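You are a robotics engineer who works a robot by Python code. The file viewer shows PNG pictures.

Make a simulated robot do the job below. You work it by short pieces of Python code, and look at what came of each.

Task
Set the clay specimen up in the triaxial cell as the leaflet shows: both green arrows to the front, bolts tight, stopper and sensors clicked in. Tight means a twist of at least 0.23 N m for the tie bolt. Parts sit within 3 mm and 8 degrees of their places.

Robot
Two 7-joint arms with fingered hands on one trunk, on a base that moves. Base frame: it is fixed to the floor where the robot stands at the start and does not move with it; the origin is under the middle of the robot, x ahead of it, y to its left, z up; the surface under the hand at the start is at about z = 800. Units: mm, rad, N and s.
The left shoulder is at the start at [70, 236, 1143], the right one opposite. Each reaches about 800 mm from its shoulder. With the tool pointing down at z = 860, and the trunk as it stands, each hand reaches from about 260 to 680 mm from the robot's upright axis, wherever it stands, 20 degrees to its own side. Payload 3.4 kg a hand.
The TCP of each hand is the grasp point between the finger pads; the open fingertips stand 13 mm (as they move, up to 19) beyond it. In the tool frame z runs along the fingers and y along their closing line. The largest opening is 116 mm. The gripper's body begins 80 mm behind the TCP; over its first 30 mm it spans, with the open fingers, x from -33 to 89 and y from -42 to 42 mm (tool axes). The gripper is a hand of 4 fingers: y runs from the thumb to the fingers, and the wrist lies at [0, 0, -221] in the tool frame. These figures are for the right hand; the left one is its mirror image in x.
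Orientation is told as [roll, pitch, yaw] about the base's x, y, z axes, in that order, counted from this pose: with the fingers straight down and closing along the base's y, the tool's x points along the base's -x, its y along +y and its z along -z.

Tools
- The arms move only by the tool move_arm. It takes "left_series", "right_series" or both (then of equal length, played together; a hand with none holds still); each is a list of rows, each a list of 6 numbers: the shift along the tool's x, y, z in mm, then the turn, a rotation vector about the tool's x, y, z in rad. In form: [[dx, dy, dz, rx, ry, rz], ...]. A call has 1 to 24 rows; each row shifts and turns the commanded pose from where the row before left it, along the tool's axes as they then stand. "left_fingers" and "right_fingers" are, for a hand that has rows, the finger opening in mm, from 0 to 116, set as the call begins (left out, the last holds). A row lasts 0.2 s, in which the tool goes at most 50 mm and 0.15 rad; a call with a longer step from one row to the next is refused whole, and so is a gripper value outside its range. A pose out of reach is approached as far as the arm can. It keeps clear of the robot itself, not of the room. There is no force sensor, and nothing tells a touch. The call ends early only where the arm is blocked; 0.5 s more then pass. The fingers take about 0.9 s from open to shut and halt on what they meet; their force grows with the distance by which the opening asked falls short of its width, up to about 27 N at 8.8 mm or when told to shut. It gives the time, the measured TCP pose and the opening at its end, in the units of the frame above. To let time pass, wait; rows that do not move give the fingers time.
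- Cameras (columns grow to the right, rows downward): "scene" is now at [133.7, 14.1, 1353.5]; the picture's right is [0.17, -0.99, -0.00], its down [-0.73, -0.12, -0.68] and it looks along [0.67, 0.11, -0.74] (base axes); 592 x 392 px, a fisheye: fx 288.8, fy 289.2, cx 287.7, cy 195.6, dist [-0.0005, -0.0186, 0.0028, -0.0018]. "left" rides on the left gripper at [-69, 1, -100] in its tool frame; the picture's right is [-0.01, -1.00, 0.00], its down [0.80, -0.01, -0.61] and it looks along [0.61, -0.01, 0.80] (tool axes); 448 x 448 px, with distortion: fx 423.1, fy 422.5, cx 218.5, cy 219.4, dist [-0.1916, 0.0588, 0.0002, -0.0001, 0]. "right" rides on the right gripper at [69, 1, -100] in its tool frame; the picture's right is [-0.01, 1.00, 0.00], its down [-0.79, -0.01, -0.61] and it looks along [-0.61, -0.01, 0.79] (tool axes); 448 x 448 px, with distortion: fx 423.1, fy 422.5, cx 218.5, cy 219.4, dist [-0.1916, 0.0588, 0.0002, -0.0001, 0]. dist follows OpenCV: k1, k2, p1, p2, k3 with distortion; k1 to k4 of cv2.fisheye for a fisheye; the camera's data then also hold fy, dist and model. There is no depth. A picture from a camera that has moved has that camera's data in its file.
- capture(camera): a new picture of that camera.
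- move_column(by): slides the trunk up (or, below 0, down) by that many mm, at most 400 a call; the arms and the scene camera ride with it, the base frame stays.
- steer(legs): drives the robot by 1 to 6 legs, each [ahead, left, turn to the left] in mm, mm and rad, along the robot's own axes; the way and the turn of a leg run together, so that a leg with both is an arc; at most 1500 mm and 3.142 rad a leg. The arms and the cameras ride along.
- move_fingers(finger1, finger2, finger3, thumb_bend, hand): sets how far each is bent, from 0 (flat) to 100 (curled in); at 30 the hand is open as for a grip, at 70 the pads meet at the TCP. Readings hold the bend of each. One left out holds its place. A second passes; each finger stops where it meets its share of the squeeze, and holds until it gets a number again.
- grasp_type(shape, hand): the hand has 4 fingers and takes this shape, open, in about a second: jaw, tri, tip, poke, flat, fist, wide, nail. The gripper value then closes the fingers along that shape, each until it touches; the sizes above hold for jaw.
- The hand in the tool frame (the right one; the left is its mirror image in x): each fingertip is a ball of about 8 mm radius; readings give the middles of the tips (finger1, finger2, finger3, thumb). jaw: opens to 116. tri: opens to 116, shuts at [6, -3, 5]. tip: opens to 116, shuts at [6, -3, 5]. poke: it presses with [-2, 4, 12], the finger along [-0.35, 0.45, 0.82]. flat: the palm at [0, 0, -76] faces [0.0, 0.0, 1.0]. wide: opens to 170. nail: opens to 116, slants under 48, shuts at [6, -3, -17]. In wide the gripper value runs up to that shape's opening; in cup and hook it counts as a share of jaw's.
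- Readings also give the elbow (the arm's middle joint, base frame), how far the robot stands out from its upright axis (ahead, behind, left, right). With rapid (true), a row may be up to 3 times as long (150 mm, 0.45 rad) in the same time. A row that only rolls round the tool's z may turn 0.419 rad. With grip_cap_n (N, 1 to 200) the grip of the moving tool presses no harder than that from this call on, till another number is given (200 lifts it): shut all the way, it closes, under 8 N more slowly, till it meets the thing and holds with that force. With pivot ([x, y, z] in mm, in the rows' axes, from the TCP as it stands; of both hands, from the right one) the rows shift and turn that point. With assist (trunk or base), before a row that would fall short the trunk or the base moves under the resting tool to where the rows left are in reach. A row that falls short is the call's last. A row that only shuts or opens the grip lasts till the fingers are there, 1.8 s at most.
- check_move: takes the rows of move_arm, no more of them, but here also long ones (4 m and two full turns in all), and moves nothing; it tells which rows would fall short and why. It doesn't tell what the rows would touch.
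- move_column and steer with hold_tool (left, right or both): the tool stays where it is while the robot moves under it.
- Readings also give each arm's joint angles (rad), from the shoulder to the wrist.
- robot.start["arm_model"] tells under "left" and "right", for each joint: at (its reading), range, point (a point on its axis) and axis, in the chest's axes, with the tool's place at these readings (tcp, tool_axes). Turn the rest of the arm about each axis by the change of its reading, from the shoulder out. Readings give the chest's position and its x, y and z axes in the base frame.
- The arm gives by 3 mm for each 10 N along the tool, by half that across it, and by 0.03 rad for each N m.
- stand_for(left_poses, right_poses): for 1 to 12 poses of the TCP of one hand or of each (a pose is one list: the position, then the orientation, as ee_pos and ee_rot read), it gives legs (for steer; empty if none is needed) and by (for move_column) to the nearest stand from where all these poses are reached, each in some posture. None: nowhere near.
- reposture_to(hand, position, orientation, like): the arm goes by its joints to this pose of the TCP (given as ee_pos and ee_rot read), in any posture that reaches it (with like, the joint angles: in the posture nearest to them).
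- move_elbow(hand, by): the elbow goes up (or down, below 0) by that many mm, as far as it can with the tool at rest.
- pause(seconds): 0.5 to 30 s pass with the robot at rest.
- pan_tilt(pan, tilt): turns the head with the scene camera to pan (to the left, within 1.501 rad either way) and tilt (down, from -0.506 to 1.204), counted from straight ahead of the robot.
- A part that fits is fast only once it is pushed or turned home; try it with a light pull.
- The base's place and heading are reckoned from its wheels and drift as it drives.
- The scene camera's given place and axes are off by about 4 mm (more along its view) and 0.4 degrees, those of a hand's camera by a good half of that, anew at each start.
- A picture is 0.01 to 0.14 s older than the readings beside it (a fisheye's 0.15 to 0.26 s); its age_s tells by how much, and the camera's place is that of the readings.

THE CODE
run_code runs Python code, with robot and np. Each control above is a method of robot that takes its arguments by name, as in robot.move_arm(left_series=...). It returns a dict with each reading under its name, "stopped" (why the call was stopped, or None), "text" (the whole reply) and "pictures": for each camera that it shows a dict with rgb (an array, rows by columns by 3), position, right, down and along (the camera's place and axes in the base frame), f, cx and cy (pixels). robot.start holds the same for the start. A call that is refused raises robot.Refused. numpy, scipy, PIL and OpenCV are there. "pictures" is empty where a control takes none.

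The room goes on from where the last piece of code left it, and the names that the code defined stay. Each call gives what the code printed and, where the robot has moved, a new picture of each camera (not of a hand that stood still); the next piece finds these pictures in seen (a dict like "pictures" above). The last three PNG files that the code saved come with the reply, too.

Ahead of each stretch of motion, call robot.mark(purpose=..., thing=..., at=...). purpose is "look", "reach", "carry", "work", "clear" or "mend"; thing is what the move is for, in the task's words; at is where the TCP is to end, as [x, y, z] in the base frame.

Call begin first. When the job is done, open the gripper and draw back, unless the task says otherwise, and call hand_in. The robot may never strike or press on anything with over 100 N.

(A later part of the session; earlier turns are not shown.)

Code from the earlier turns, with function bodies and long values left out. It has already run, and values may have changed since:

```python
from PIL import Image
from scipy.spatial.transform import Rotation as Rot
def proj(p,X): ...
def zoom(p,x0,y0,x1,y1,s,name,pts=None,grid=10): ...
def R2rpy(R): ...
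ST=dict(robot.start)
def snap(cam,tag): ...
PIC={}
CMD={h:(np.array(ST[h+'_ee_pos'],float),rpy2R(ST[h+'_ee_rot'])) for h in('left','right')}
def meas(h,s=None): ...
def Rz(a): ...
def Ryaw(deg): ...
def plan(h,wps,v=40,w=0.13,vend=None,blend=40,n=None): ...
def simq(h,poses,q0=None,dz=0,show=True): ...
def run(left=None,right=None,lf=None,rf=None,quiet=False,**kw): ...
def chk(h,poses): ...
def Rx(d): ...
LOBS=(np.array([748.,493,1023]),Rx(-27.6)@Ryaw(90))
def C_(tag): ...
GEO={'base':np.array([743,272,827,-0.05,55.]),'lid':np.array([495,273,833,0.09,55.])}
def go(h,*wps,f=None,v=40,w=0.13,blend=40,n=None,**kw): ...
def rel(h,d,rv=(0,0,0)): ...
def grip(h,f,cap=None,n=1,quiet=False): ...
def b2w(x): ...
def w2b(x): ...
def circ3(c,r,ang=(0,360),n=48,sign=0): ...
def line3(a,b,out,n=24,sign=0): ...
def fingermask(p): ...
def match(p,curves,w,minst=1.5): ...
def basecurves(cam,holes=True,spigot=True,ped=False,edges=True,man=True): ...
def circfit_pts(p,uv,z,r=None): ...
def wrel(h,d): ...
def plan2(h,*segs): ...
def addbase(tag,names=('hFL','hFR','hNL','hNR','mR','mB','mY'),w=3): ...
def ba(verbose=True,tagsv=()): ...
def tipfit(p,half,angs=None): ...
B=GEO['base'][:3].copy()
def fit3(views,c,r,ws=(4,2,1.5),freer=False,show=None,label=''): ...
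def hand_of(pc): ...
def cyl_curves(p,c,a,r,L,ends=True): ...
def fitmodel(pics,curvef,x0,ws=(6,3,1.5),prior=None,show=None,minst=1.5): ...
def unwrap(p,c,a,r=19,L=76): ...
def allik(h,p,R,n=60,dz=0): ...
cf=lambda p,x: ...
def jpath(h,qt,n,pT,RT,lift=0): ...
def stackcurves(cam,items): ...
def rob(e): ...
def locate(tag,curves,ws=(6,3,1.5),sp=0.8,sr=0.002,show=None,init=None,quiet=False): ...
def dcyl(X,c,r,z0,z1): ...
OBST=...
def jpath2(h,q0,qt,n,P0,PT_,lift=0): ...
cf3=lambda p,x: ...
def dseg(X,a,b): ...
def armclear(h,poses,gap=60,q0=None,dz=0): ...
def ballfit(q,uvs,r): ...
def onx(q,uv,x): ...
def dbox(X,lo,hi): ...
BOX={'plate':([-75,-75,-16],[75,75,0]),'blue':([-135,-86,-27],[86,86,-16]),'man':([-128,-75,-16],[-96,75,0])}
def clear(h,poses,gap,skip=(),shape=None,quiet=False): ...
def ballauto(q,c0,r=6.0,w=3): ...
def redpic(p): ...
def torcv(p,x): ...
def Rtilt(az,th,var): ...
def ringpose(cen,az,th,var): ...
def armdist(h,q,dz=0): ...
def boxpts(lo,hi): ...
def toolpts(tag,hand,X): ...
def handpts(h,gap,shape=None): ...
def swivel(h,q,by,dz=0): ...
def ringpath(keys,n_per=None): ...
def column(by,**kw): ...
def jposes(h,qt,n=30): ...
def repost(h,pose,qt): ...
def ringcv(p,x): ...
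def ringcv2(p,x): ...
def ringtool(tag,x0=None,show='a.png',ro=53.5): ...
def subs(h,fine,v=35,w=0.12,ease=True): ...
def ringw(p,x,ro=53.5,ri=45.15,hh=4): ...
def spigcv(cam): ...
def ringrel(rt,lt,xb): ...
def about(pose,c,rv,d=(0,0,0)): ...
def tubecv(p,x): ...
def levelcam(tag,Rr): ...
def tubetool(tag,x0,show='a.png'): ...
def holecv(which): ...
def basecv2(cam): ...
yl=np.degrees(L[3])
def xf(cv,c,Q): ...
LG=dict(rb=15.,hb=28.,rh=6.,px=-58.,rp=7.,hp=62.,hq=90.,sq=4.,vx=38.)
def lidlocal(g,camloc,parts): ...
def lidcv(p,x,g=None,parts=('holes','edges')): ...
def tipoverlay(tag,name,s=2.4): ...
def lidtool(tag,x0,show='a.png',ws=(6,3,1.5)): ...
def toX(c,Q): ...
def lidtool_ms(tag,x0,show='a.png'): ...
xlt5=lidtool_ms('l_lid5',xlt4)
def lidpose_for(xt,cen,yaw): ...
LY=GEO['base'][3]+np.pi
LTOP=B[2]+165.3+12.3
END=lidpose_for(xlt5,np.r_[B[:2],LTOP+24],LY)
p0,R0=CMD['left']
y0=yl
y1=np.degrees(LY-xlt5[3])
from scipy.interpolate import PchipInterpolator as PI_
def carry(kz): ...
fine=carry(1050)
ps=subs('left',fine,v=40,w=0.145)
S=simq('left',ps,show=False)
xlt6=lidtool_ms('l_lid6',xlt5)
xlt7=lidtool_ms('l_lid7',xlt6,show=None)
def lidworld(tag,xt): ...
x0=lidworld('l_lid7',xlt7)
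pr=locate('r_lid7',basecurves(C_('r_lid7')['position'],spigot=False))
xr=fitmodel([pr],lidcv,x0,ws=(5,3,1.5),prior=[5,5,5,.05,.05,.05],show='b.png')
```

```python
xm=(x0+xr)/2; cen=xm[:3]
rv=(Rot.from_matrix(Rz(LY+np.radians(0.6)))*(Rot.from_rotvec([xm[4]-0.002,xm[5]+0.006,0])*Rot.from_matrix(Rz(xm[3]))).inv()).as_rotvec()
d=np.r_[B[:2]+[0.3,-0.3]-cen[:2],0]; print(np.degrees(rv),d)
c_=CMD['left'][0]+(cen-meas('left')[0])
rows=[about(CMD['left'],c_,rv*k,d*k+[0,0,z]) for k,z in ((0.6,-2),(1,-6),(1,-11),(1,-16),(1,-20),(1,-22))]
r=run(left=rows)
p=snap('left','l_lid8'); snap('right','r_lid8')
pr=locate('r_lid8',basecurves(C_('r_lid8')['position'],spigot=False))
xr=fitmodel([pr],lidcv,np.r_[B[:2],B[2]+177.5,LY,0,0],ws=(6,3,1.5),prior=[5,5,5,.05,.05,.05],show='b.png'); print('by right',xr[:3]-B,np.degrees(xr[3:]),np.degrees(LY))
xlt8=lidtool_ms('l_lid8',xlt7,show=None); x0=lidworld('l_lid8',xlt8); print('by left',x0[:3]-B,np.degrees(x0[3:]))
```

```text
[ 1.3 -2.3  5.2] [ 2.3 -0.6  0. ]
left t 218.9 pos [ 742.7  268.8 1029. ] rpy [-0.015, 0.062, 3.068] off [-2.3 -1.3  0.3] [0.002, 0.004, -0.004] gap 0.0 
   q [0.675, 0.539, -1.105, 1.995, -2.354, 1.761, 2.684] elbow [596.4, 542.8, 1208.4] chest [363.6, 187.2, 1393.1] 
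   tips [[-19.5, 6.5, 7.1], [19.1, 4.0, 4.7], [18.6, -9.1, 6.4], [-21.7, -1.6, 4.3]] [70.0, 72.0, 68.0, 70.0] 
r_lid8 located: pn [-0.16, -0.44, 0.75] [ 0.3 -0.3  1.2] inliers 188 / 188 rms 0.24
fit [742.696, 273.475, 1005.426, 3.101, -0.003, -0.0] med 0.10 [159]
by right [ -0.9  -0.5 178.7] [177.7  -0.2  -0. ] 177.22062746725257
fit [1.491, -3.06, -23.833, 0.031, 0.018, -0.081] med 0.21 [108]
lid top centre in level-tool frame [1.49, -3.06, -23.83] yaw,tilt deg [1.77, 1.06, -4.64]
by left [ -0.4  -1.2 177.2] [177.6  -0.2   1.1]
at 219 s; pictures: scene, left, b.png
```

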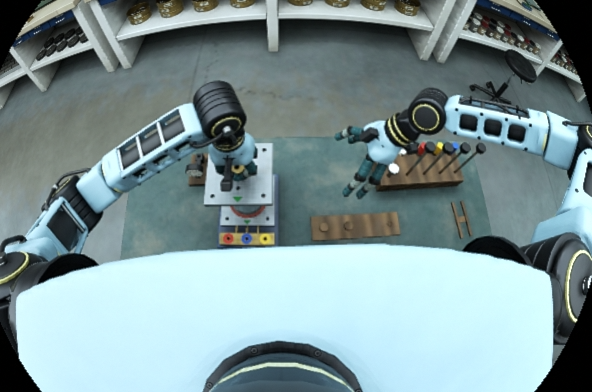

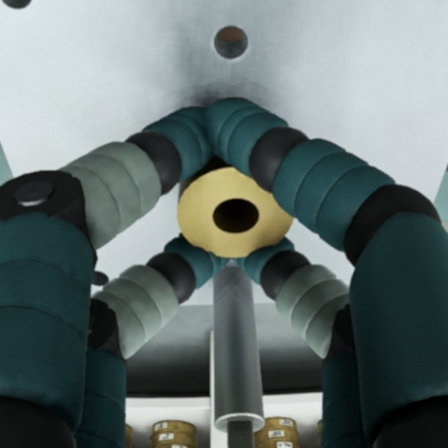

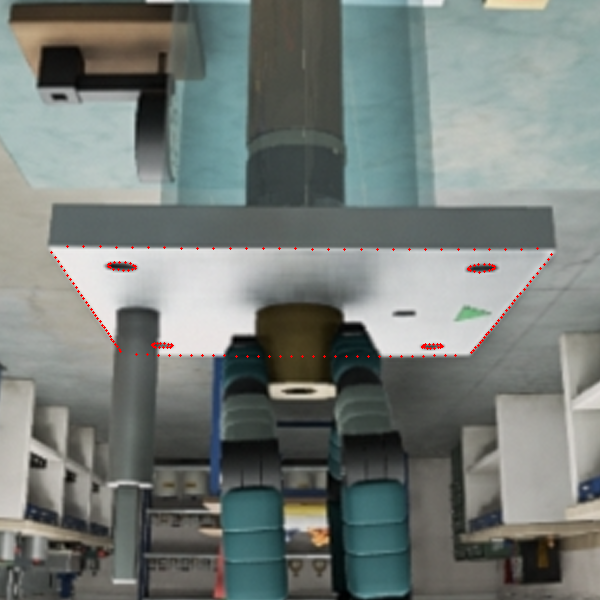

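```python
def lidfull(p,x,T=12.0):
    Q=Rot.from_rotvec([x[4],x[5],0]).as_matrix()@Rz(x[3]); cl=Q.T@(p['position']-x[:3]); cv=lidlocal(LG,cl,('holes','edges')); h=75.2
    for k in range(4):
        Z=Rz(k*np.pi/2)
        if (Z.T@cl)[0]>h+5: cv.append(line3(Z@[h,-h,-T],Z@[h,h,-T],np.array([0,0,-1.]),n=30))
    return xf(cv,x[:3],Q)
T=fitmodel([pr],lambda p,y:lidfull(p,xr,y[0])[-1:],[12.],ws=(3,1.5)); print('thickness',T)
c_=CMD['left'][0]+(xr[:3]-meas('left')[0])
t=about(CMD['left'],c_,[0.002,0,np.radians(-0.3)],[0.7,0.4,-1.8])
r=run(left=[t,t])
p=snap('left','l_lid9'); snap('right','r_lid9')
pr=locate('r_lid9',basecurves(C_('r_lid9')['position'],spigot=False))
xr=fitmodel([pr],lidcv,xr,ws=(3,1.5),prior=[5,5,5,.05,.05,.05]); print('by right',xr[:3]-B,np.degrees(xr[3:]).round(2).tolist(),np.degrees(LY))
```

```text
fit [13.393] med 0.13 [29]
thickness [13.4]
left t 219.5 pos [ 742.7  268.9 1028.5] rpy [-0.014, 0.062, 3.068] off [-3.  -1.5  1.6] [-0.001, 0.004, 0.001] gap 0.0 
   q [0.675, 0.539, -1.105, 1.991, -2.354, 1.759, 2.683] elbow [596.4, 542.8, 1208.4] chest [362.5, 187.2, 1393.3] 
   tips [[-19.5, 6.5, 7.1], [18.8, 3.9, 3.8], [18.6, -9.1, 6.4], [-21.7, -1.6, 4.3]] [70.0, 72.0, 68.0, 70.0] 
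r_lid9 located: pn [-0.15, -0.35, 0.66] [ 0.3 -0.2  1.3] inliers 188 / 188 rms 0.23
fit [742.616, 273.857, 1005.137, 3.101, 0.001, 0.001] med 0.08 [159]
by right [ -0.9  -0.2 178.4] [177.7, 0.06, 0.04] 177.22062746725257
at 220 s; pictures: scene
```

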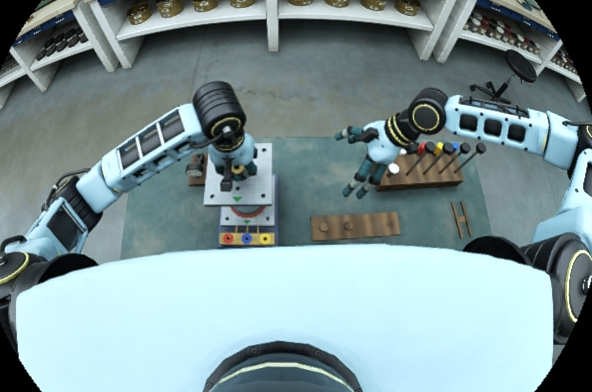

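```python
robot.mark(purpose='clear',thing='lid',at=[float(a) for a in CMD['left'][0]])
r=run(left=[wrel('left',[0,0,1])]*3,lf=50)
p=snap('left','l_lid10'); snap('right','r_lid10')
pr=locate('r_lid10',basecurves(C_('r_lid10')['position'],spigot=False))
xr=fitmodel([pr],lidcv,xr,ws=(6,3,1.5),prior=[5,5,5,.05,.05,.05],show='b.png'); print('by right',xr[:3]-B,np.degrees(xr[3:]).round(2).tolist(),np.degrees(LY))
```

```text
left t 220.7 pos [ 743.7  269.9 1028.8] rpy [-0.016, 0.067, 3.069] off [-2.  -0.5  0.9] [0.0, -0.002, 0.002] gap 50.7 
   q [0.674, 0.539, -1.107, 1.991, -2.356, 1.758, 2.683] elbow [596.4, 542.8, 1208.4] chest [361.6, 187.0, 1393.3] 
   tips [[-19.4, 33.1, 4.2], [18.9, 33.0, 5.0], [18.8, -33.2, 4.5], [-18.2, -34.0, 5.4]] [53.0, 53.0, 52.0, 52.0] 
r_lid10 located: pn [-0.43, -1.08, 0.18] [-1.3  0.4  1.2] inliers 185 / 188 rms 0.23
fit [742.996, 274.66, 1005.246, 3.098, 0.0, 0.0] med 0.11 [158]
by right [ -0.6   0.7 178.5] [177.51, 0.01, 0.02] 177.22062746725257
at 221 s; pictures: scene, left, b.png
```

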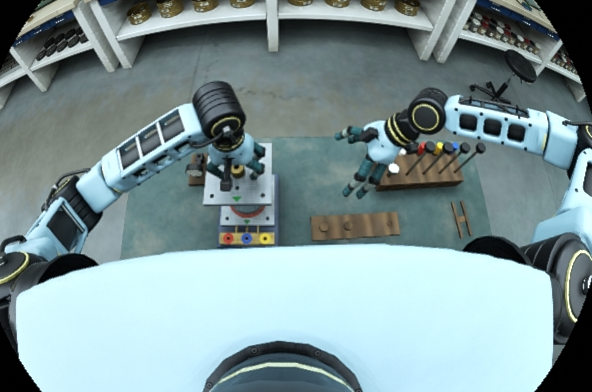

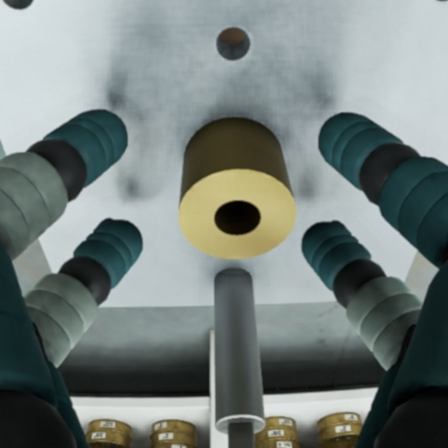

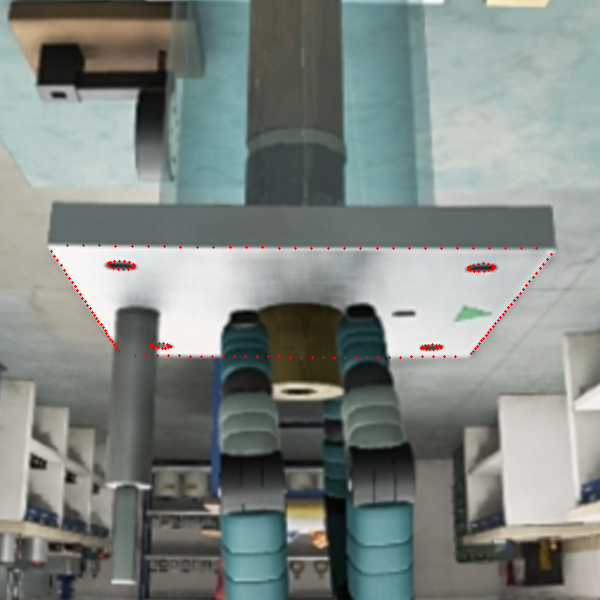

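```python
LID=np.r_[B[:2]+[-0.3,0.1],B[2]+178.5]; LYAW=np.radians(177.5)
def l2w(v): return LID+Rz(LYAW)@np.array(v,float)
HOLES={'FR':l2w([56,56,0]),'FL':l2w([56,-56,0]),'BR':l2w([-56,56,0]),'BL':l2w([-56,-56,0])}; print(HOLES)
OBST['post']=(l2w([-58.4,0,0])[:2],8,LID[2],LID[2]+93); OBST['bush']=(LID[:2],16,LID[2],LID[2]+28.6); OBST.pop('stack',None)
BOX['lid']=([-75,-75,165],[75,75,178.5])
def kp(c,yaw,px=-19): R=Ryaw(yaw); return (np.array(c,float)-R@[px,0,5],R)
for yaw in (90,60):
    pp=[kp([735+57*t,30-405*t,1060],90+(yaw-90)*t) for t in np.linspace(0.1,1,8)]+[kp([792,-375,1010],yaw)]
    print('yaw',yaw); S=simq('right',pp)
    up=[kp([792,-375,1010+210*t],yaw) for t in np.linspace(0.2,1,5)]; simq('right',up,q0=S[-1][0],show=False)
    for k,hh in HOLES.items():
        S2=simq('right',up+[kp([792+(hh[0]-792)*t,-375+(hh[1]+375)*t,1220],yaw+(120-yaw)*t) for t in np.linspace(0.1,1,12)]+[kp(np.r_[hh[:2],z],120) for z in (1150,1080,1015)],q0=S[-1][0],show=False)
        print(k,'top',S2[-4][0].round(2).tolist(),round(S2[-4][1],2),'low',S2[-1][0].round(2).tolist(),round(S2[-1][1],2),'max err',round(max(s[1] for s in S2),2))
```

```text
{'FR': array([ 684.9,  220.6, 1005.2]), 'FL': array([ 689.7,  332.5, 1005.2]), 'BR': array([ 796.8,  215.7, 1005.2]), 'BL': array([ 801.6,  327.6, 1005.2])}
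yaw 90
   0 [ 740.7  -29.5 1065. ] [1.83, 0.96, -2.23, 2.12, 1.46, -1.12, -2.01] err 0.0 elbow [ 598. -263. 1421.]
   2 [ 755.4 -133.6 1065. ] [1.9, 1.24, -2.3, 2.02, 1.49, -1.16, -2.39] err 0.0 elbow [ 534. -302. 1411.]
   4 [ 770.  -237.8 1065. ] [1.93, 1.38, -2.31, 1.79, 1.55, -1.19, -2.76] err 0.0 elbow [ 498. -315. 1401.]
   6 [ 784.7 -341.9 1065. ] [1.75, 1.46, -2.07, 1.53, 1.52, -1.24, -2.98] err 0.101 elbow [ 480. -320. 1389.]
   8 [ 792. -394. 1015.] [1.96, 1.33, -2.55, 1.38, 1.62, -0.98, -2.98] err 0.199 elbow [ 507. -313. 1401.]
FR top [1.5, 0.25, -1.35, 1.94, 1.58, -1.79, -1.99] 0.0 low [1.2, 0.27, -1.71, 1.82, 1.16, -1.45, -2.06] 0.0 max err 0.21
FL top [1.79, -0.13, -1.6, 1.51, 1.8, -1.53, -2.04] 0.0 low [1.46, -0.22, -1.96, 1.38, 1.53, -1.2, -2.04] 0.0 max err 0.21
BR top [1.72, 0.22, -1.59, 1.52, 1.72, -1.6, -2.37] 0.0 low [1.4, 0.16, -1.84, 1.4, 1.45, -1.26, -2.39] 0.0 max err 0.21
BL top [1.81, -0.22, -1.72, 1.03, 1.87, -1.53, -2.45] 0.0 low [1.42, -0.32, -1.98, 0.85, 1.7, -1.21, -2.49] 0.0 max err 0.21
yaw 60
   0 [ 739.7  -29.5 1065. ] [1.83, 0.97, -2.22, 2.13, 1.46, -1.12, -1.96] err 0.0 elbow [ 598. -263. 1421.]
   2 [ 751.8 -133.3 1065. ] [1.9, 1.25, -2.29, 2.04, 1.48, -1.16, -2.19] err 0.0 elbow [ 531. -304. 1409.]
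   4 [ 764.  -236.8 1065. ] [1.93, 1.41, -2.3, 1.82, 1.53, -1.2, -2.43] err 0.0 elbow [ 492. -317. 1398.]
   6 [ 776.3 -340.  1065. ] [1.91, 1.4, -2.3, 1.47, 1.67, -1.19, -2.67] err 0.0 elbow [ 493. -317. 1397.]
   8 [ 782.5 -391.5 1015. ] [1.7, 1.25, -2.33, 1.13, 1.91, -1.02, -2.85] err 0.0 elbow [ 532. -304. 1387.]
FR top [2.08, 0.24, -1.84, 1.94, 2.0, -1.28, -2.1] 0.0 low [1.75, 0.04, -2.21, 1.82, 1.6, -0.92, -1.96] 0.0 max err 0.0
FL top [2.01, -0.15, -1.78, 1.51, 2.03, -1.35, -2.11] 0.0 low [1.66, -0.32, -2.15, 1.38, 1.79, -1.0, -2.06] 0.0 max err 0.0
BR top [1.98, 0.18, -1.88, 1.52, 1.99, -1.38, -2.44] 0.0 low [1.62, 0.06, -2.13, 1.4, 1.74, -1.03, -2.4] 0.0 max err 0.0
BL top [1.89, -0.24, -1.83, 1.03, 2.02, -1.46, -2.47] 0.0 low [1.49, -0.35, -2.1, 0.85, 1.85, -1.15, -2.51] 0.0 max err 0.0
at 221 s; pictures: none, as the robot has not moved
```

```python
LOB2=(np.array([748,510,1085.]),LOBS[1])
p0,R0=CMD['left']
pl_=plan('left',[(p0+[-2,0,42],R0),(np.array([735,360,1085.]),Ryaw(165)),(np.array([742,440,1090.]),Rx(-14)@Ryaw(125)),LOB2],v=40,w=0.13,blend=20)
simq('left',pl_); clear('left',pl_,50); chk('left',pl_)
BOLTS=[np.array([792,-375,1016.]),np.array([791,-317,1016.]),np.array([790,-258,1016.]),np.array([788,-200,1016.])]
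pr_=plan('right',[kp([760,-120,1085],70),kp(BOLTS[0]+[0,0,62],50)],v=42,w=0.13,blend=60)
simq('right',pr_); clear('right',pr_,116); armclear('right',pr_,116); chk('right',pr_); print(len(pl_),len(pr_))
```

```text
0 [ 744.7  270.4 1048.6] [0.7, 0.54, -1.08, 2.0, -2.32, 1.8, 2.68] err 0.0 elbow [ 601.  539. 1214.]
   4 [ 736.5  376.6 1086. ] [0.66, 0.95, -0.88, 2.18, -2.02, 1.7, 2.19] err 0.0 elbow [ 554.  631. 1265.]
   8 [ 741.1  429.5 1089.3] [0.56, 1.24, -0.76, 2.15, -1.76, 1.42, 1.48] err 0.0 elbow [ 506.  673. 1313.]
   12 [ 745.6  481.9 1087. ] [0.43, 1.46, -0.71, 2.01, -1.43, 1.18, 0.68] err 0.0 elbow [ 472.  691. 1358.]
   15 [ 748.  510. 1085.] [0.39, 1.5, -0.7, 1.88, -1.24, 1.16, 0.21] err 0.0 elbow [ 467.  693. 1366.]
clearance {'post': (30, 0), 'bush': (12, 0), 'tube': (40, 0), 'lid': (28, 0)}
check: every row is in reach
left fingertips at the last pose, as now bent (base frame): [[713.0, 525.0, 1073.0], [713.0, 491.0, 1090.0], [780.0, 491.0, 1091.0], [780.0, 524.0, 1073.0]]
   0 [ 737.2   10.  1045.9] [1.66, 1.13, -2.16, 2.08, 1.66, -0.77, -2.31] err 0.0 elbow [ 562. -289. 1389.]
   3 [ 749.2  -98.9 1078.1] [1.85, 1.28, -2.2, 2.08, 1.54, -1.13, -2.11] err 0.0 elbow [ 526. -306. 1405.]
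   6 [ 761.9 -218.7 1087.8] [1.92, 1.43, -2.21, 1.89, 1.52, -1.28, -2.23] err 0.0 elbow [ 488. -318. 1398.]
   9 [ 774.8 -342.2 1084.3] [1.9, 1.44, -2.21, 1.49, 1.64, -1.26, -2.49] err 0.0 elbow [ 484. -319. 1396.]
   11 [ 779.8 -389.6 1083. ] [1.86, 1.39, -2.22, 1.27, 1.73, -1.24, -2.6] err 0.0 elbow [ 499. -315. 1397.]
clearance {}
right leaflet clearance (123, 'hand', 0) max ik err 0.0 end q [1.86, 1.39, -2.22, 1.27, 1.73, -1.24, -2.6] elbow [ 499. -315. 1397.]
check: every row is in reach
right fingertips at the last pose, as now bent (base frame): [[717.0, -362.0, 1079.0], [741.0, -333.0, 1078.0], [842.0, -418.0, 1079.0], [818.0, -447.0, 1078.0]]
16 12
at 221 s; pictures: scene
```

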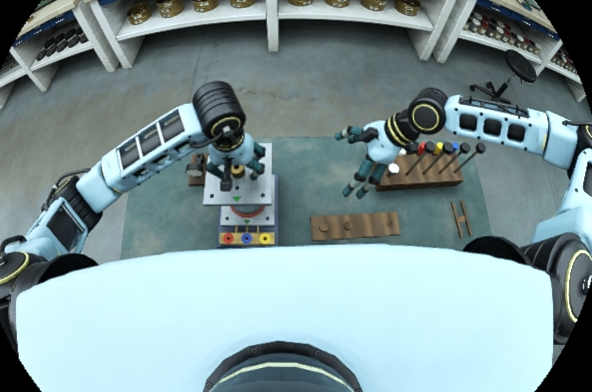

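```python
robot.mark(purpose='reach',thing='tie bolt',at=[float(a) for a in kp(BOLTS[0]+[0,0,-6],50)[0]])
r=run(left=pl_,right=pr_,lf=116,rf=52,grip_cap_n=200)
p=snap('right','r_b0'); snap('left','l_b0'); snap('scene','s_b0')
pc=C_('r_b0'); zoom(p,0,0,448,448,2.4,'a.png',pts=np.vstack([proj(pc,circ3(b,15)[0]) for b in BOLTS]),grid=0)
zoom(PIC['l_b0'],0,0,448,448,2.4,'b.png',grid=0)
```

```text
left t 224.5 pos [ 746.   511.6 1086.8] rpy [0.001, 0.483, 1.57] off [-2.   1.6  1.8] [-0.001, 0.001, -0.001] gap 115.1 
   q [0.382, 1.524, -0.698, 1.902, -1.227, 1.143, 0.208] elbow [462.4, 696.1, 1372.2] chest [361.1, 187.5, 1393.2] 
   tips [[-19.6, 66.3, 5.1], [18.9, 65.7, 4.9], [19.7, -66.2, 3.5], [-18.4, -66.3, 4.9]] [30.0, 30.0, 30.0, 30.0] 
right t 224.5 pos [ 779.4 -388.6 1083. ] rpy [0.005, 0.002, 0.87] off [-0.4  1.   0. ] [0.002, 0.005, -0.003] gap 51.9 
   q [1.698, 1.41, -2.007, 1.281, 1.684, -1.283, -2.601] elbow [496.0, -317.1, 1390.3] chest [361.1, 187.5, 1393.2] 
   tips [[18.6, 34.6, 5.7], [-19.4, 33.2, 5.1], [-19.6, -33.4, 3.5], [19.3, -34.5, 3.9]] [52.0, 53.0, 53.0, 52.0]
at 224 s; pictures: scene, right, left, a.png, b.png
```

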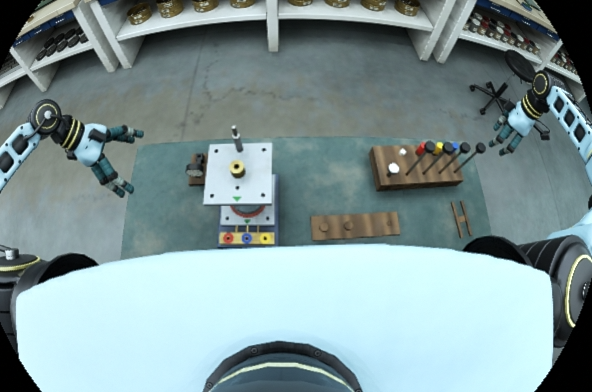

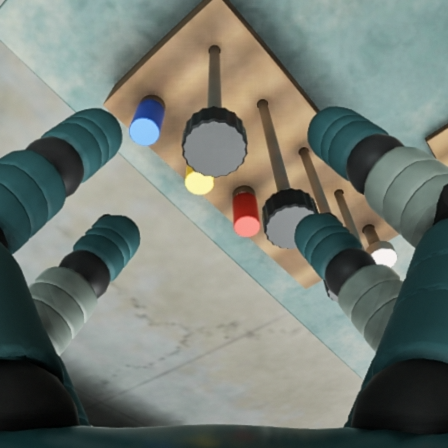

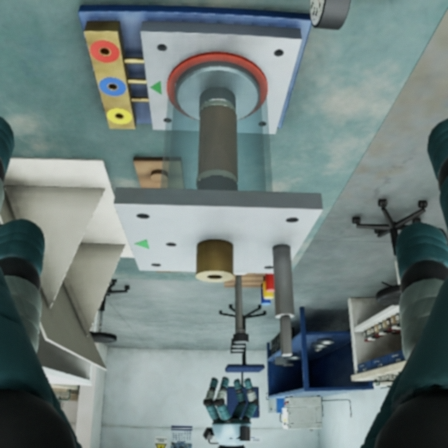

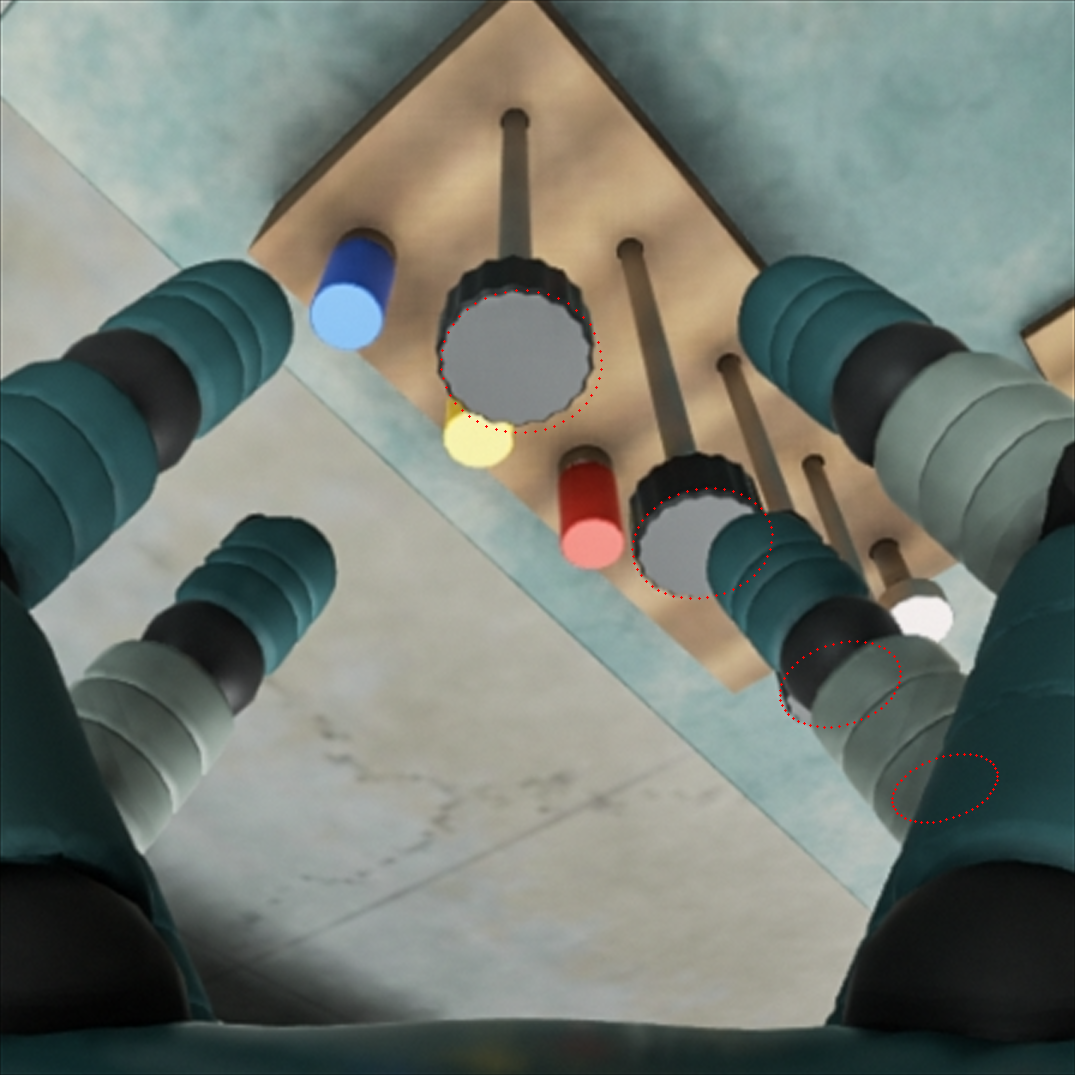

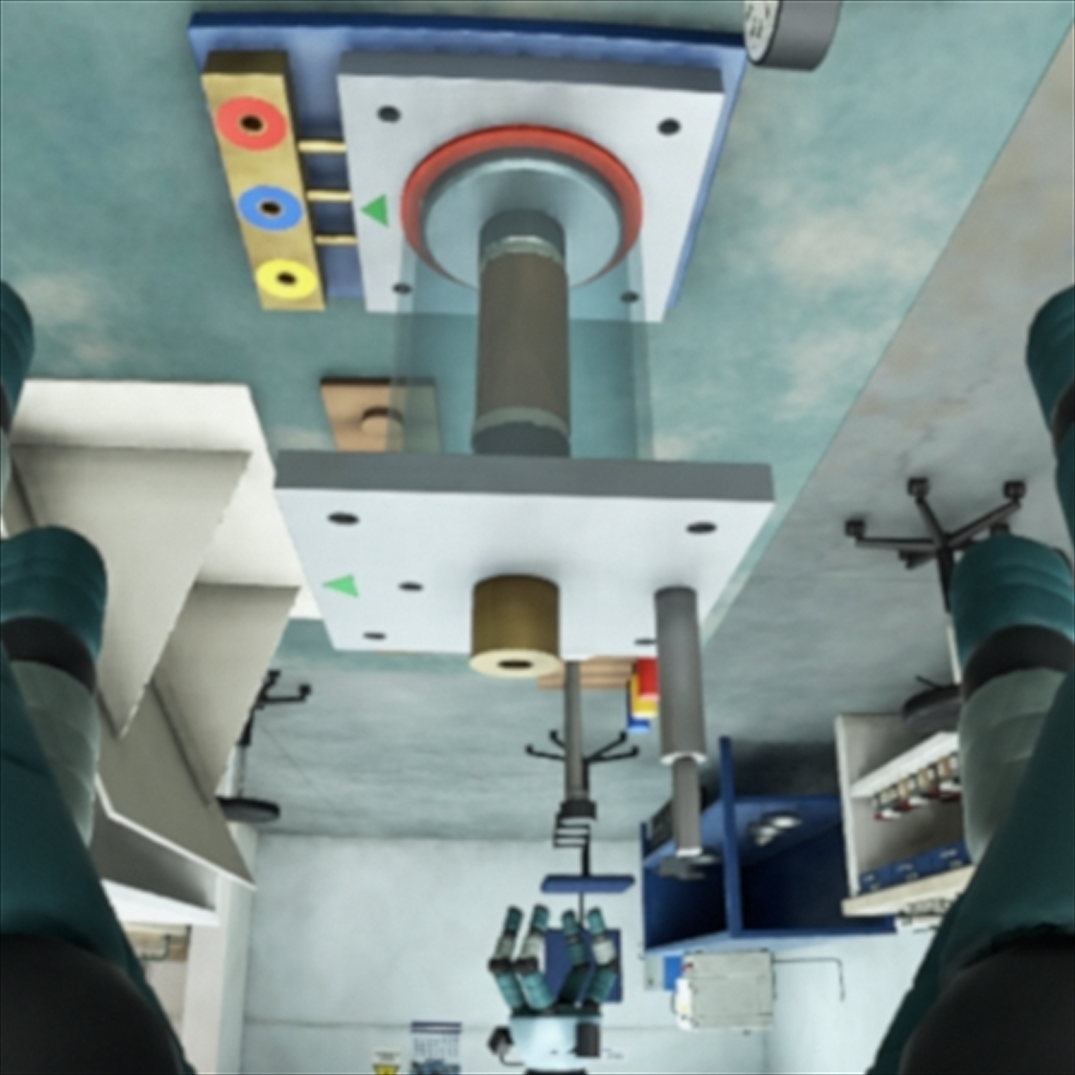

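```python
pl=locate('l_b0',basecurves(C_('l_b0')['position'],spigot=False))
xl=fitmodel([pl],lidcv,np.r_[LID,LYAW,0,0],ws=(3,1.5),prior=[5,5,5,.05,.05,.05]); print('lid by left',xl[:3]-B,np.degrees(xl[3:]).round(2).tolist())
xl2=fitmodel([pl,C_('r_lid10')],lidcv,np.r_[LID,LYAW,0,0],ws=(3,1.5),prior=[5,5,5,.05,.05,.05]); print('lid by both',xl2[:3]-B,np.degrees(xl2[3:]).round(2).tolist())
pc=C_('r_b0')
def boltcv(p,x,g,rod=(60,150)):
    Q=Rot.from_rotvec([x[3],x[4],0]).as_matrix(); cl=Q.T@(p['position']-x[:3]); az=np.degrees(np.arctan2(cl[1],cl[0]))
    cv=[circ3(np.zeros(3),g['rk'],(az-70,az+70),n=30,sign=-1),circ3(np.zeros(3),g['rk'],(az+100,az+260),n=30),circ3(np.array([0,0,-g['hk']]),g['rk'],(az+18,az+70),n=12,sign=1),circ3(np.array([0,0,-g['hk']]),g['rk'],(az-70,az-18),n=12,sign=1)]
    if rod: cv+=cyl_curves({'position':cl},np.array([0,0,-(rod[0]+rod[1])/2]),[0,0,1],g['rr'],rod[1]-rod[0],ends=False)
    return xf(cv,x[:3],Q)
BG=dict(rk=14.,hk=15.,rr=3.9)
y=fitmodel([pc],lambda p,y:boltcv(p,y[:5],dict(rk=y[5],hk=y[6],rr=y[7])),np.r_[793,-376,1016,0,0,14,15,3.9],ws=(5,3,1.5),prior=[5,5,2,.01,.01,2,5,1],show='a.png')
zoom(PIC['r_b0'],120,30,300,200,6,'b.png',grid=10)
```

```text
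l_b0 located: pn [-0.82, -0.15, 0.68] [ 0.3  1.4 -0.7] inliers 187 / 189 rms 0.19
fit [742.72, 273.567, 1004.865, 3.097, -0.003, 0.0] med 0.11 [140]
lid by left [ -0.8  -0.4 178.1] [177.47, -0.19, 0.02]
fit [742.846, 274.511, 1005.218, 3.099, -0.001, -0.0] med 0.17 [140, 160]
lid by both [ -0.7   0.5 178.5] [177.58, -0.07, -0.0]
fit [792.506, -376.131, 1015.984, -0.018, 0.017, 14.114, 16.675, 3.736] med 0.21 [124]
at 224 s; pictures: a.png, b.png
```

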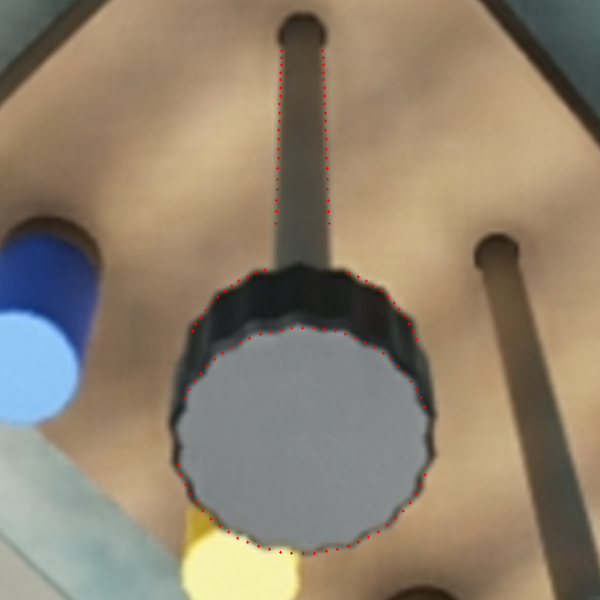

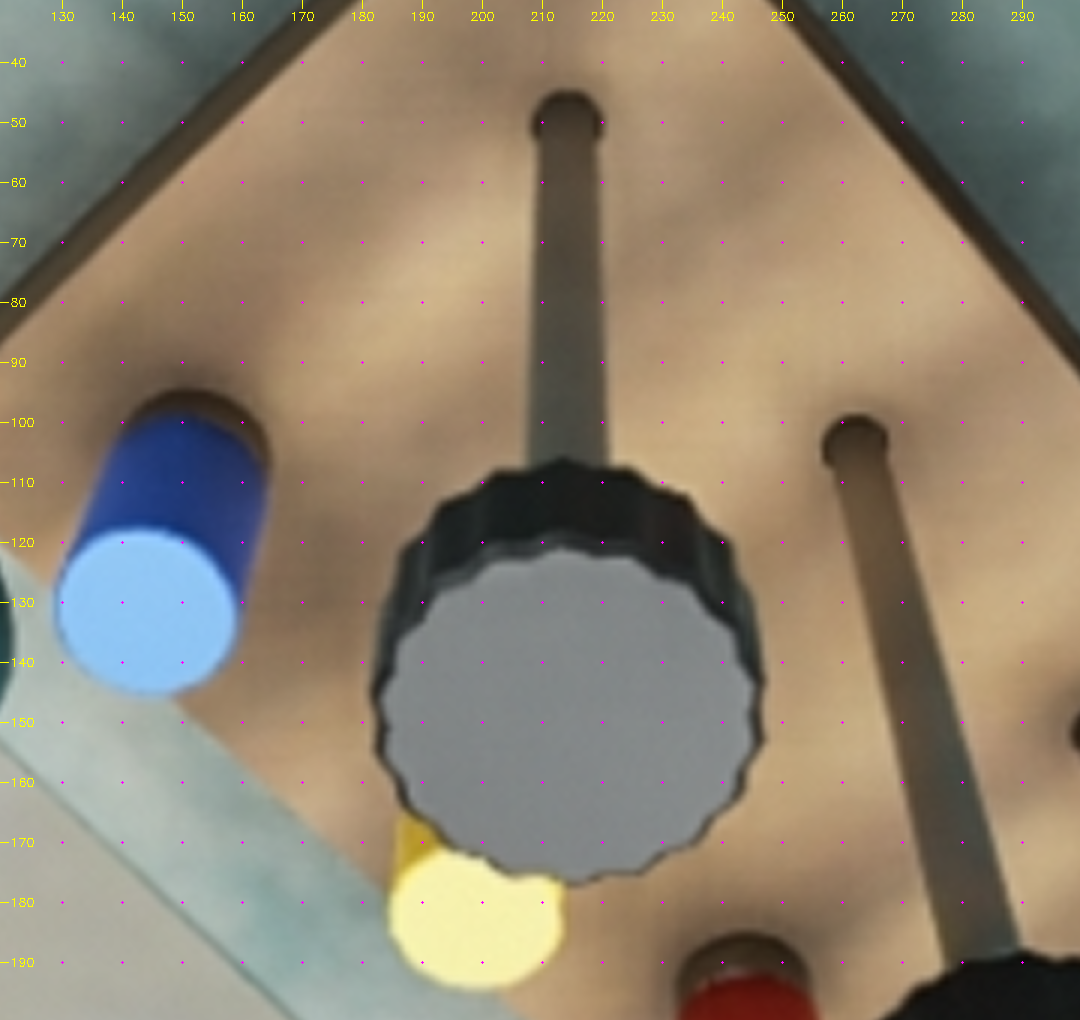

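```python
BG=dict(rk=14.1,hk=16.5,rr=3.8)
hp,hR=hand_of(pc); d=y[:3]+[0,0,-5]-(hp+hR@[-19.3,-0.3,5]); print(d)
go('right',wrel('right',[d[0],d[1],-30]),wrel('right',d),v=20,blend=12)
p=snap('right','r_b1'); pc1=C_('r_b1')
y=fitmodel([pc,pc1],lambda p,y:boltcv(p,y[:5],dict(rk=y[5],hk=y[6],rr=y[7])),y,ws=(8,5,3,1.5),prior=[5,5,5,.02,.02,2,5,1],show='a.png')
def bolttool(tag,x0,show='a.png',rod=(50,150),ws=(6,3,1.5)):
    w=levelcam(tag,Ryaw(0)); x=fitmodel([w],lambda p,x:boltcv(p,x,BG,rod),x0,ws=ws,prior=[5,5,5,.05,.05],show=show)
    print('knob top in tool',(Ryaw(0).T@x[:3]).round(2).tolist(),'tilt',np.degrees(x[3:]).round(2).tolist()); return x
BG.update(rk=y[5],hk=y[6],rr=y[7]); xk=bolttool('r_b1',np.r_[19.3,-0.3,0,0,0],show='b.png')
```

```text
[  1.   0. -67.]
right t 226.2 pos [ 779.9 -389.8 1015. ] rpy [0.005, 0.002, 0.87] off [-0.9 -0.3 -1. ] [0.002, 0.005, -0.003] gap 51.9 
   q [1.529, 1.302, -2.073, 1.155, 1.799, -1.079, -2.653] elbow [521.7, -308.3, 1377.5] chest [360.9, 187.1, 1393.9] 
   tips [[18.6, 34.6, 5.7], [-19.4, 33.2, 5.1], [-19.6, -33.4, 3.5], [19.3, -34.5, 3.9]] [52.0, 53.0, 53.0, 52.0] 
fit [790.53, -378.265, 1021.449, -0.037, 0.032, 13.719, 15.005, 3.539] med 0.27 [122, 117]
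fit [16.743, -0.17, 4.766, -0.005, 0.043] med 0.32 [119]
knob top in tool [-16.74, -0.17, -4.77] tilt [-0.3, 2.48]
at 226 s; pictures: scene, right, a.png, b.png
```

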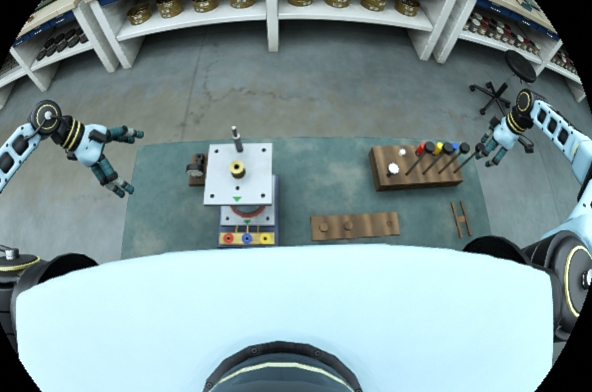

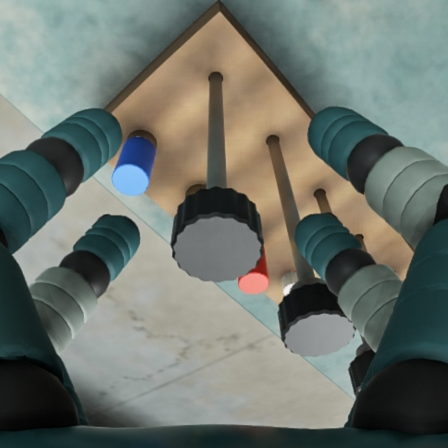

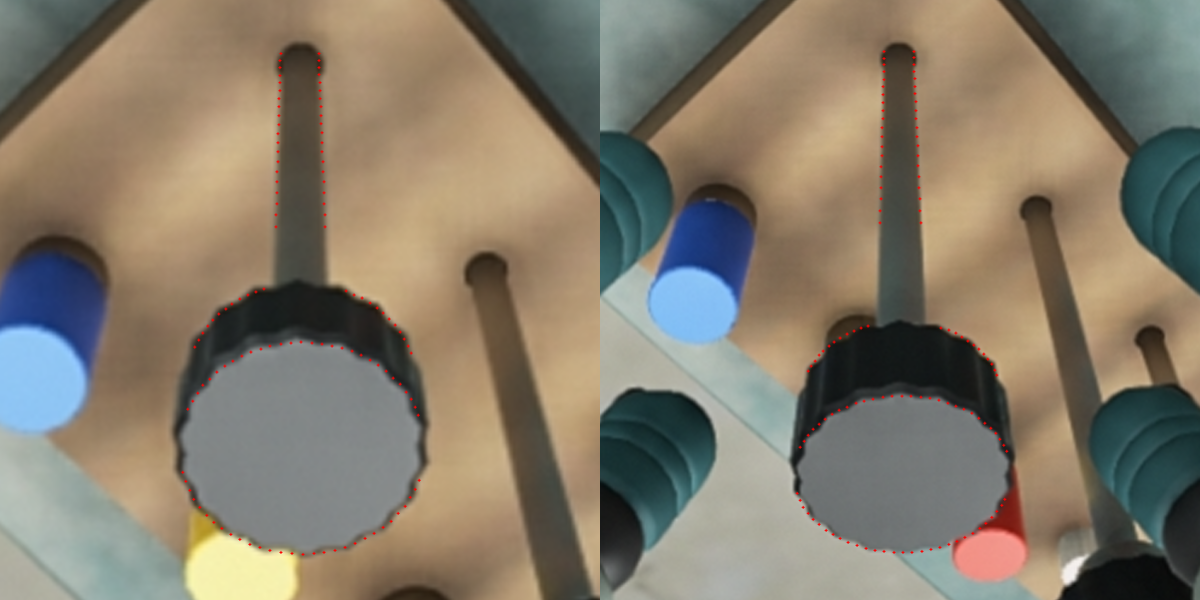

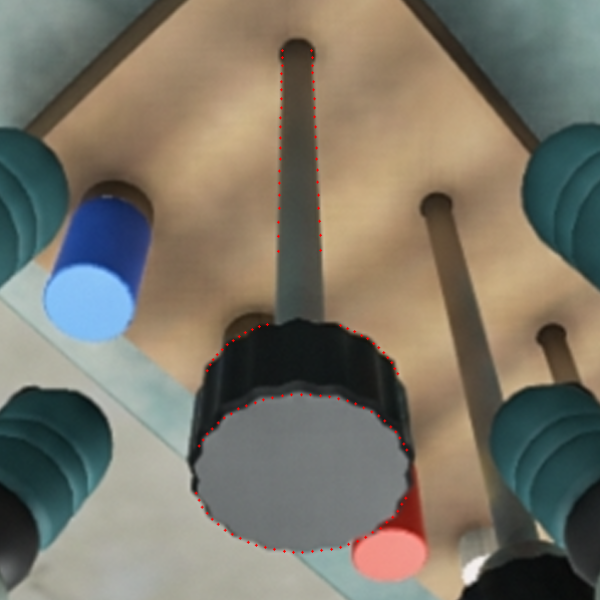

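```python
snap('left','l_b1'); snap('scene','s_b1')
pl=locate('l_b1',basecurves(C_('l_b1')['position'],spigot=False)); ps_=C_('s_b1')
hp,hR=meas('right'); tips=hp+np.array(ST['right_fingertips'])@hR.T
pts=np.vstack([circ3(np.r_[b[:2],z],14,n=12)[0] for b in BOLTS[3:] for z in (1016,)]+[tips])
a=zoom(PIC['l_b1'],215,315,265,375,14,'a.png',pts=proj(pl,pts),grid=0); b=zoom(PIC['l_b0'],215,315,265,375,14,'a.png',pts=np.vstack([proj(C_('l_b0'),circ3(np.r_[b[:2],1016],14,n=12)[0]) for b in BOLTS]),grid=0)
Image.fromarray(np.hstack([a,b])).save('a.png')
pts=np.vstack([circ3(np.r_[b[:2],1016],14,n=12)[0] for b in BOLTS]+[tips])
zoom(PIC['s_b1'],415,125,505,190,12,'b.png',pts=proj(ps_,pts),grid=0)
```

```text
l_b1 located: pn [-0.8, -0.22, 0.63] [ 0.2  1.4 -0.9] inliers 186 / 189 rms 0.19
at 226 s; pictures: a.png, b.png
```

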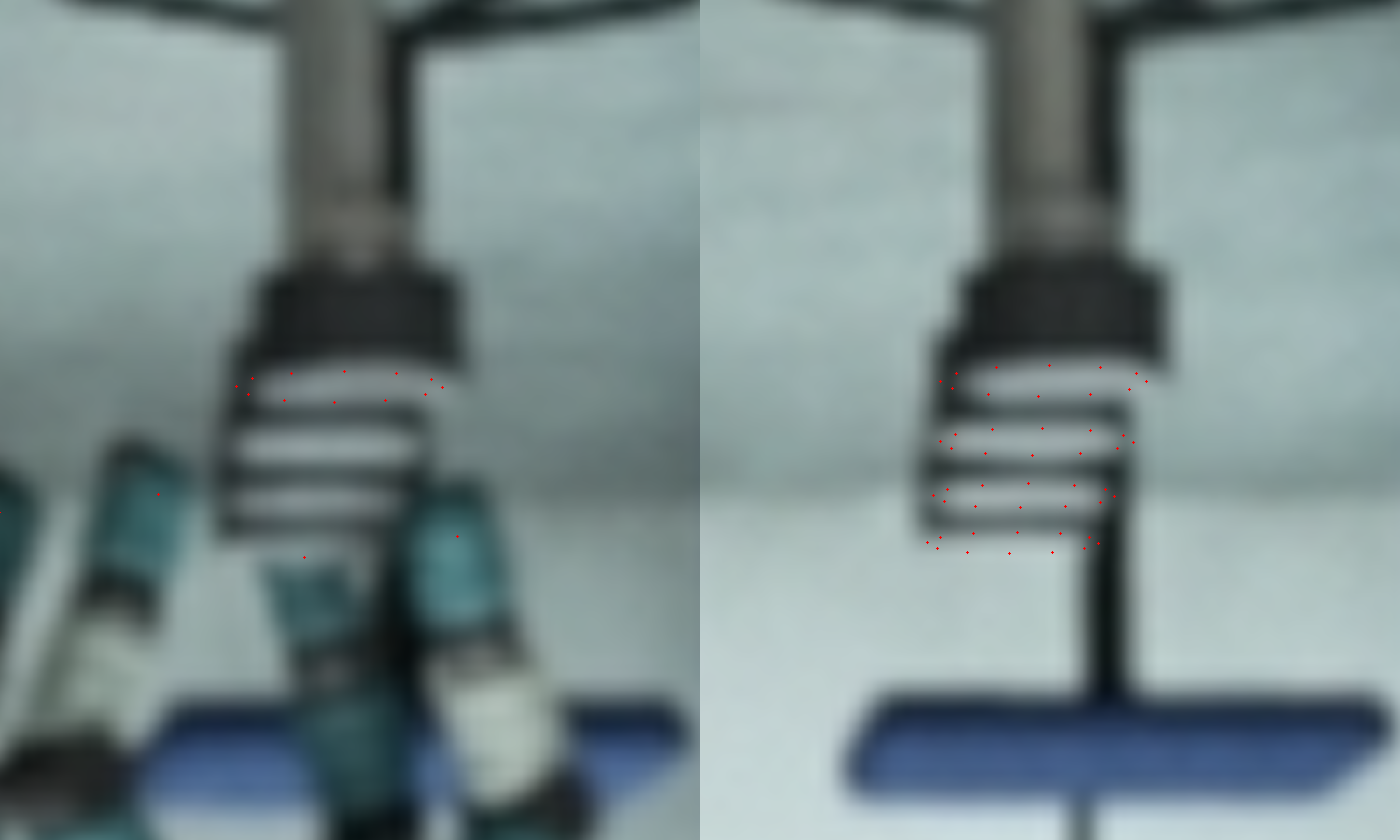

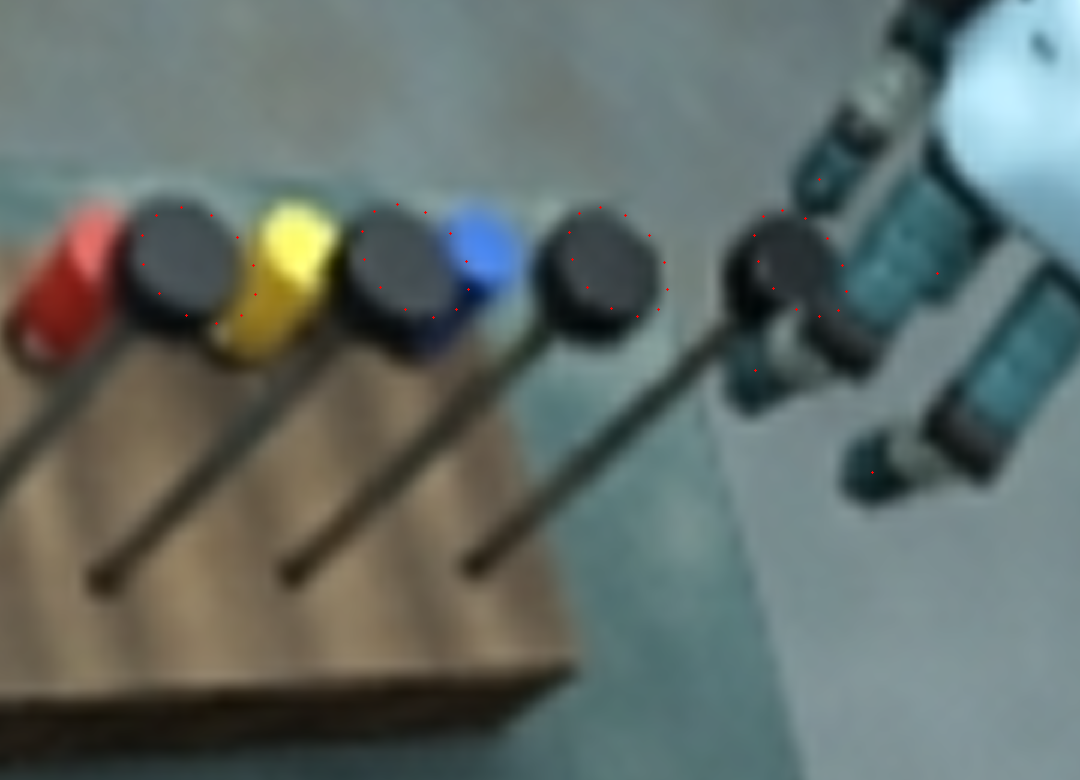

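```python
BG=dict(rk=14.2,hk=15.5,rr=3.75); xk=bolttool('r_b1',np.r_[19.3,-0.3,1.5,0,0],show=None)
kt=Ryaw(0).T@xk[:3]; d=kt+[0,0,7]-np.array([-19.5,-0.2,5]); print(d)
t=rel('right',d)
r=run(right=[t]*4,rf=17,grip_cap_n=12)
p=snap('right','r_b2'); xk=bolttool('r_b2',np.r_[19.3,-0.3,2,xk[3],xk[4]]); tipoverlay('r_b2','b.png',2)
```

```text
fit [20.146, -0.226, 0.887, -0.005, 0.037] med 0.29 [119]
knob top in tool [-20.15, -0.23, -0.89] tilt [-0.28, 2.1]
[-0.6 -0.   1.1]
right t 227.7 pos [ 780.2 -388.6 1014.5] rpy [0.005, 0.002, 0.87] off [-1.   0.4 -0.4] [0.002, 0.005, -0.003] gap 20.4 
   q [1.525, 1.3, -2.073, 1.155, 1.799, -1.075, -2.651] elbow [521.7, -308.3, 1377.5] chest [361.1, 187.0, 1393.9] 
   tips [[18.7, 4.4, -0.7], [-19.3, 20.1, 4.7], [-19.1, -19.8, 4.3], [19.2, -10.4, 1.1]] [73.0, 62.0, 62.0, 65.0] 
fit [19.603, -0.441, 2.084, -0.002, 0.037] med 0.37 [110]
knob top in tool [-19.6, -0.44, -2.08] tilt [-0.14, 2.13]
at 228 s; pictures: scene, right, a.png, b.png
```

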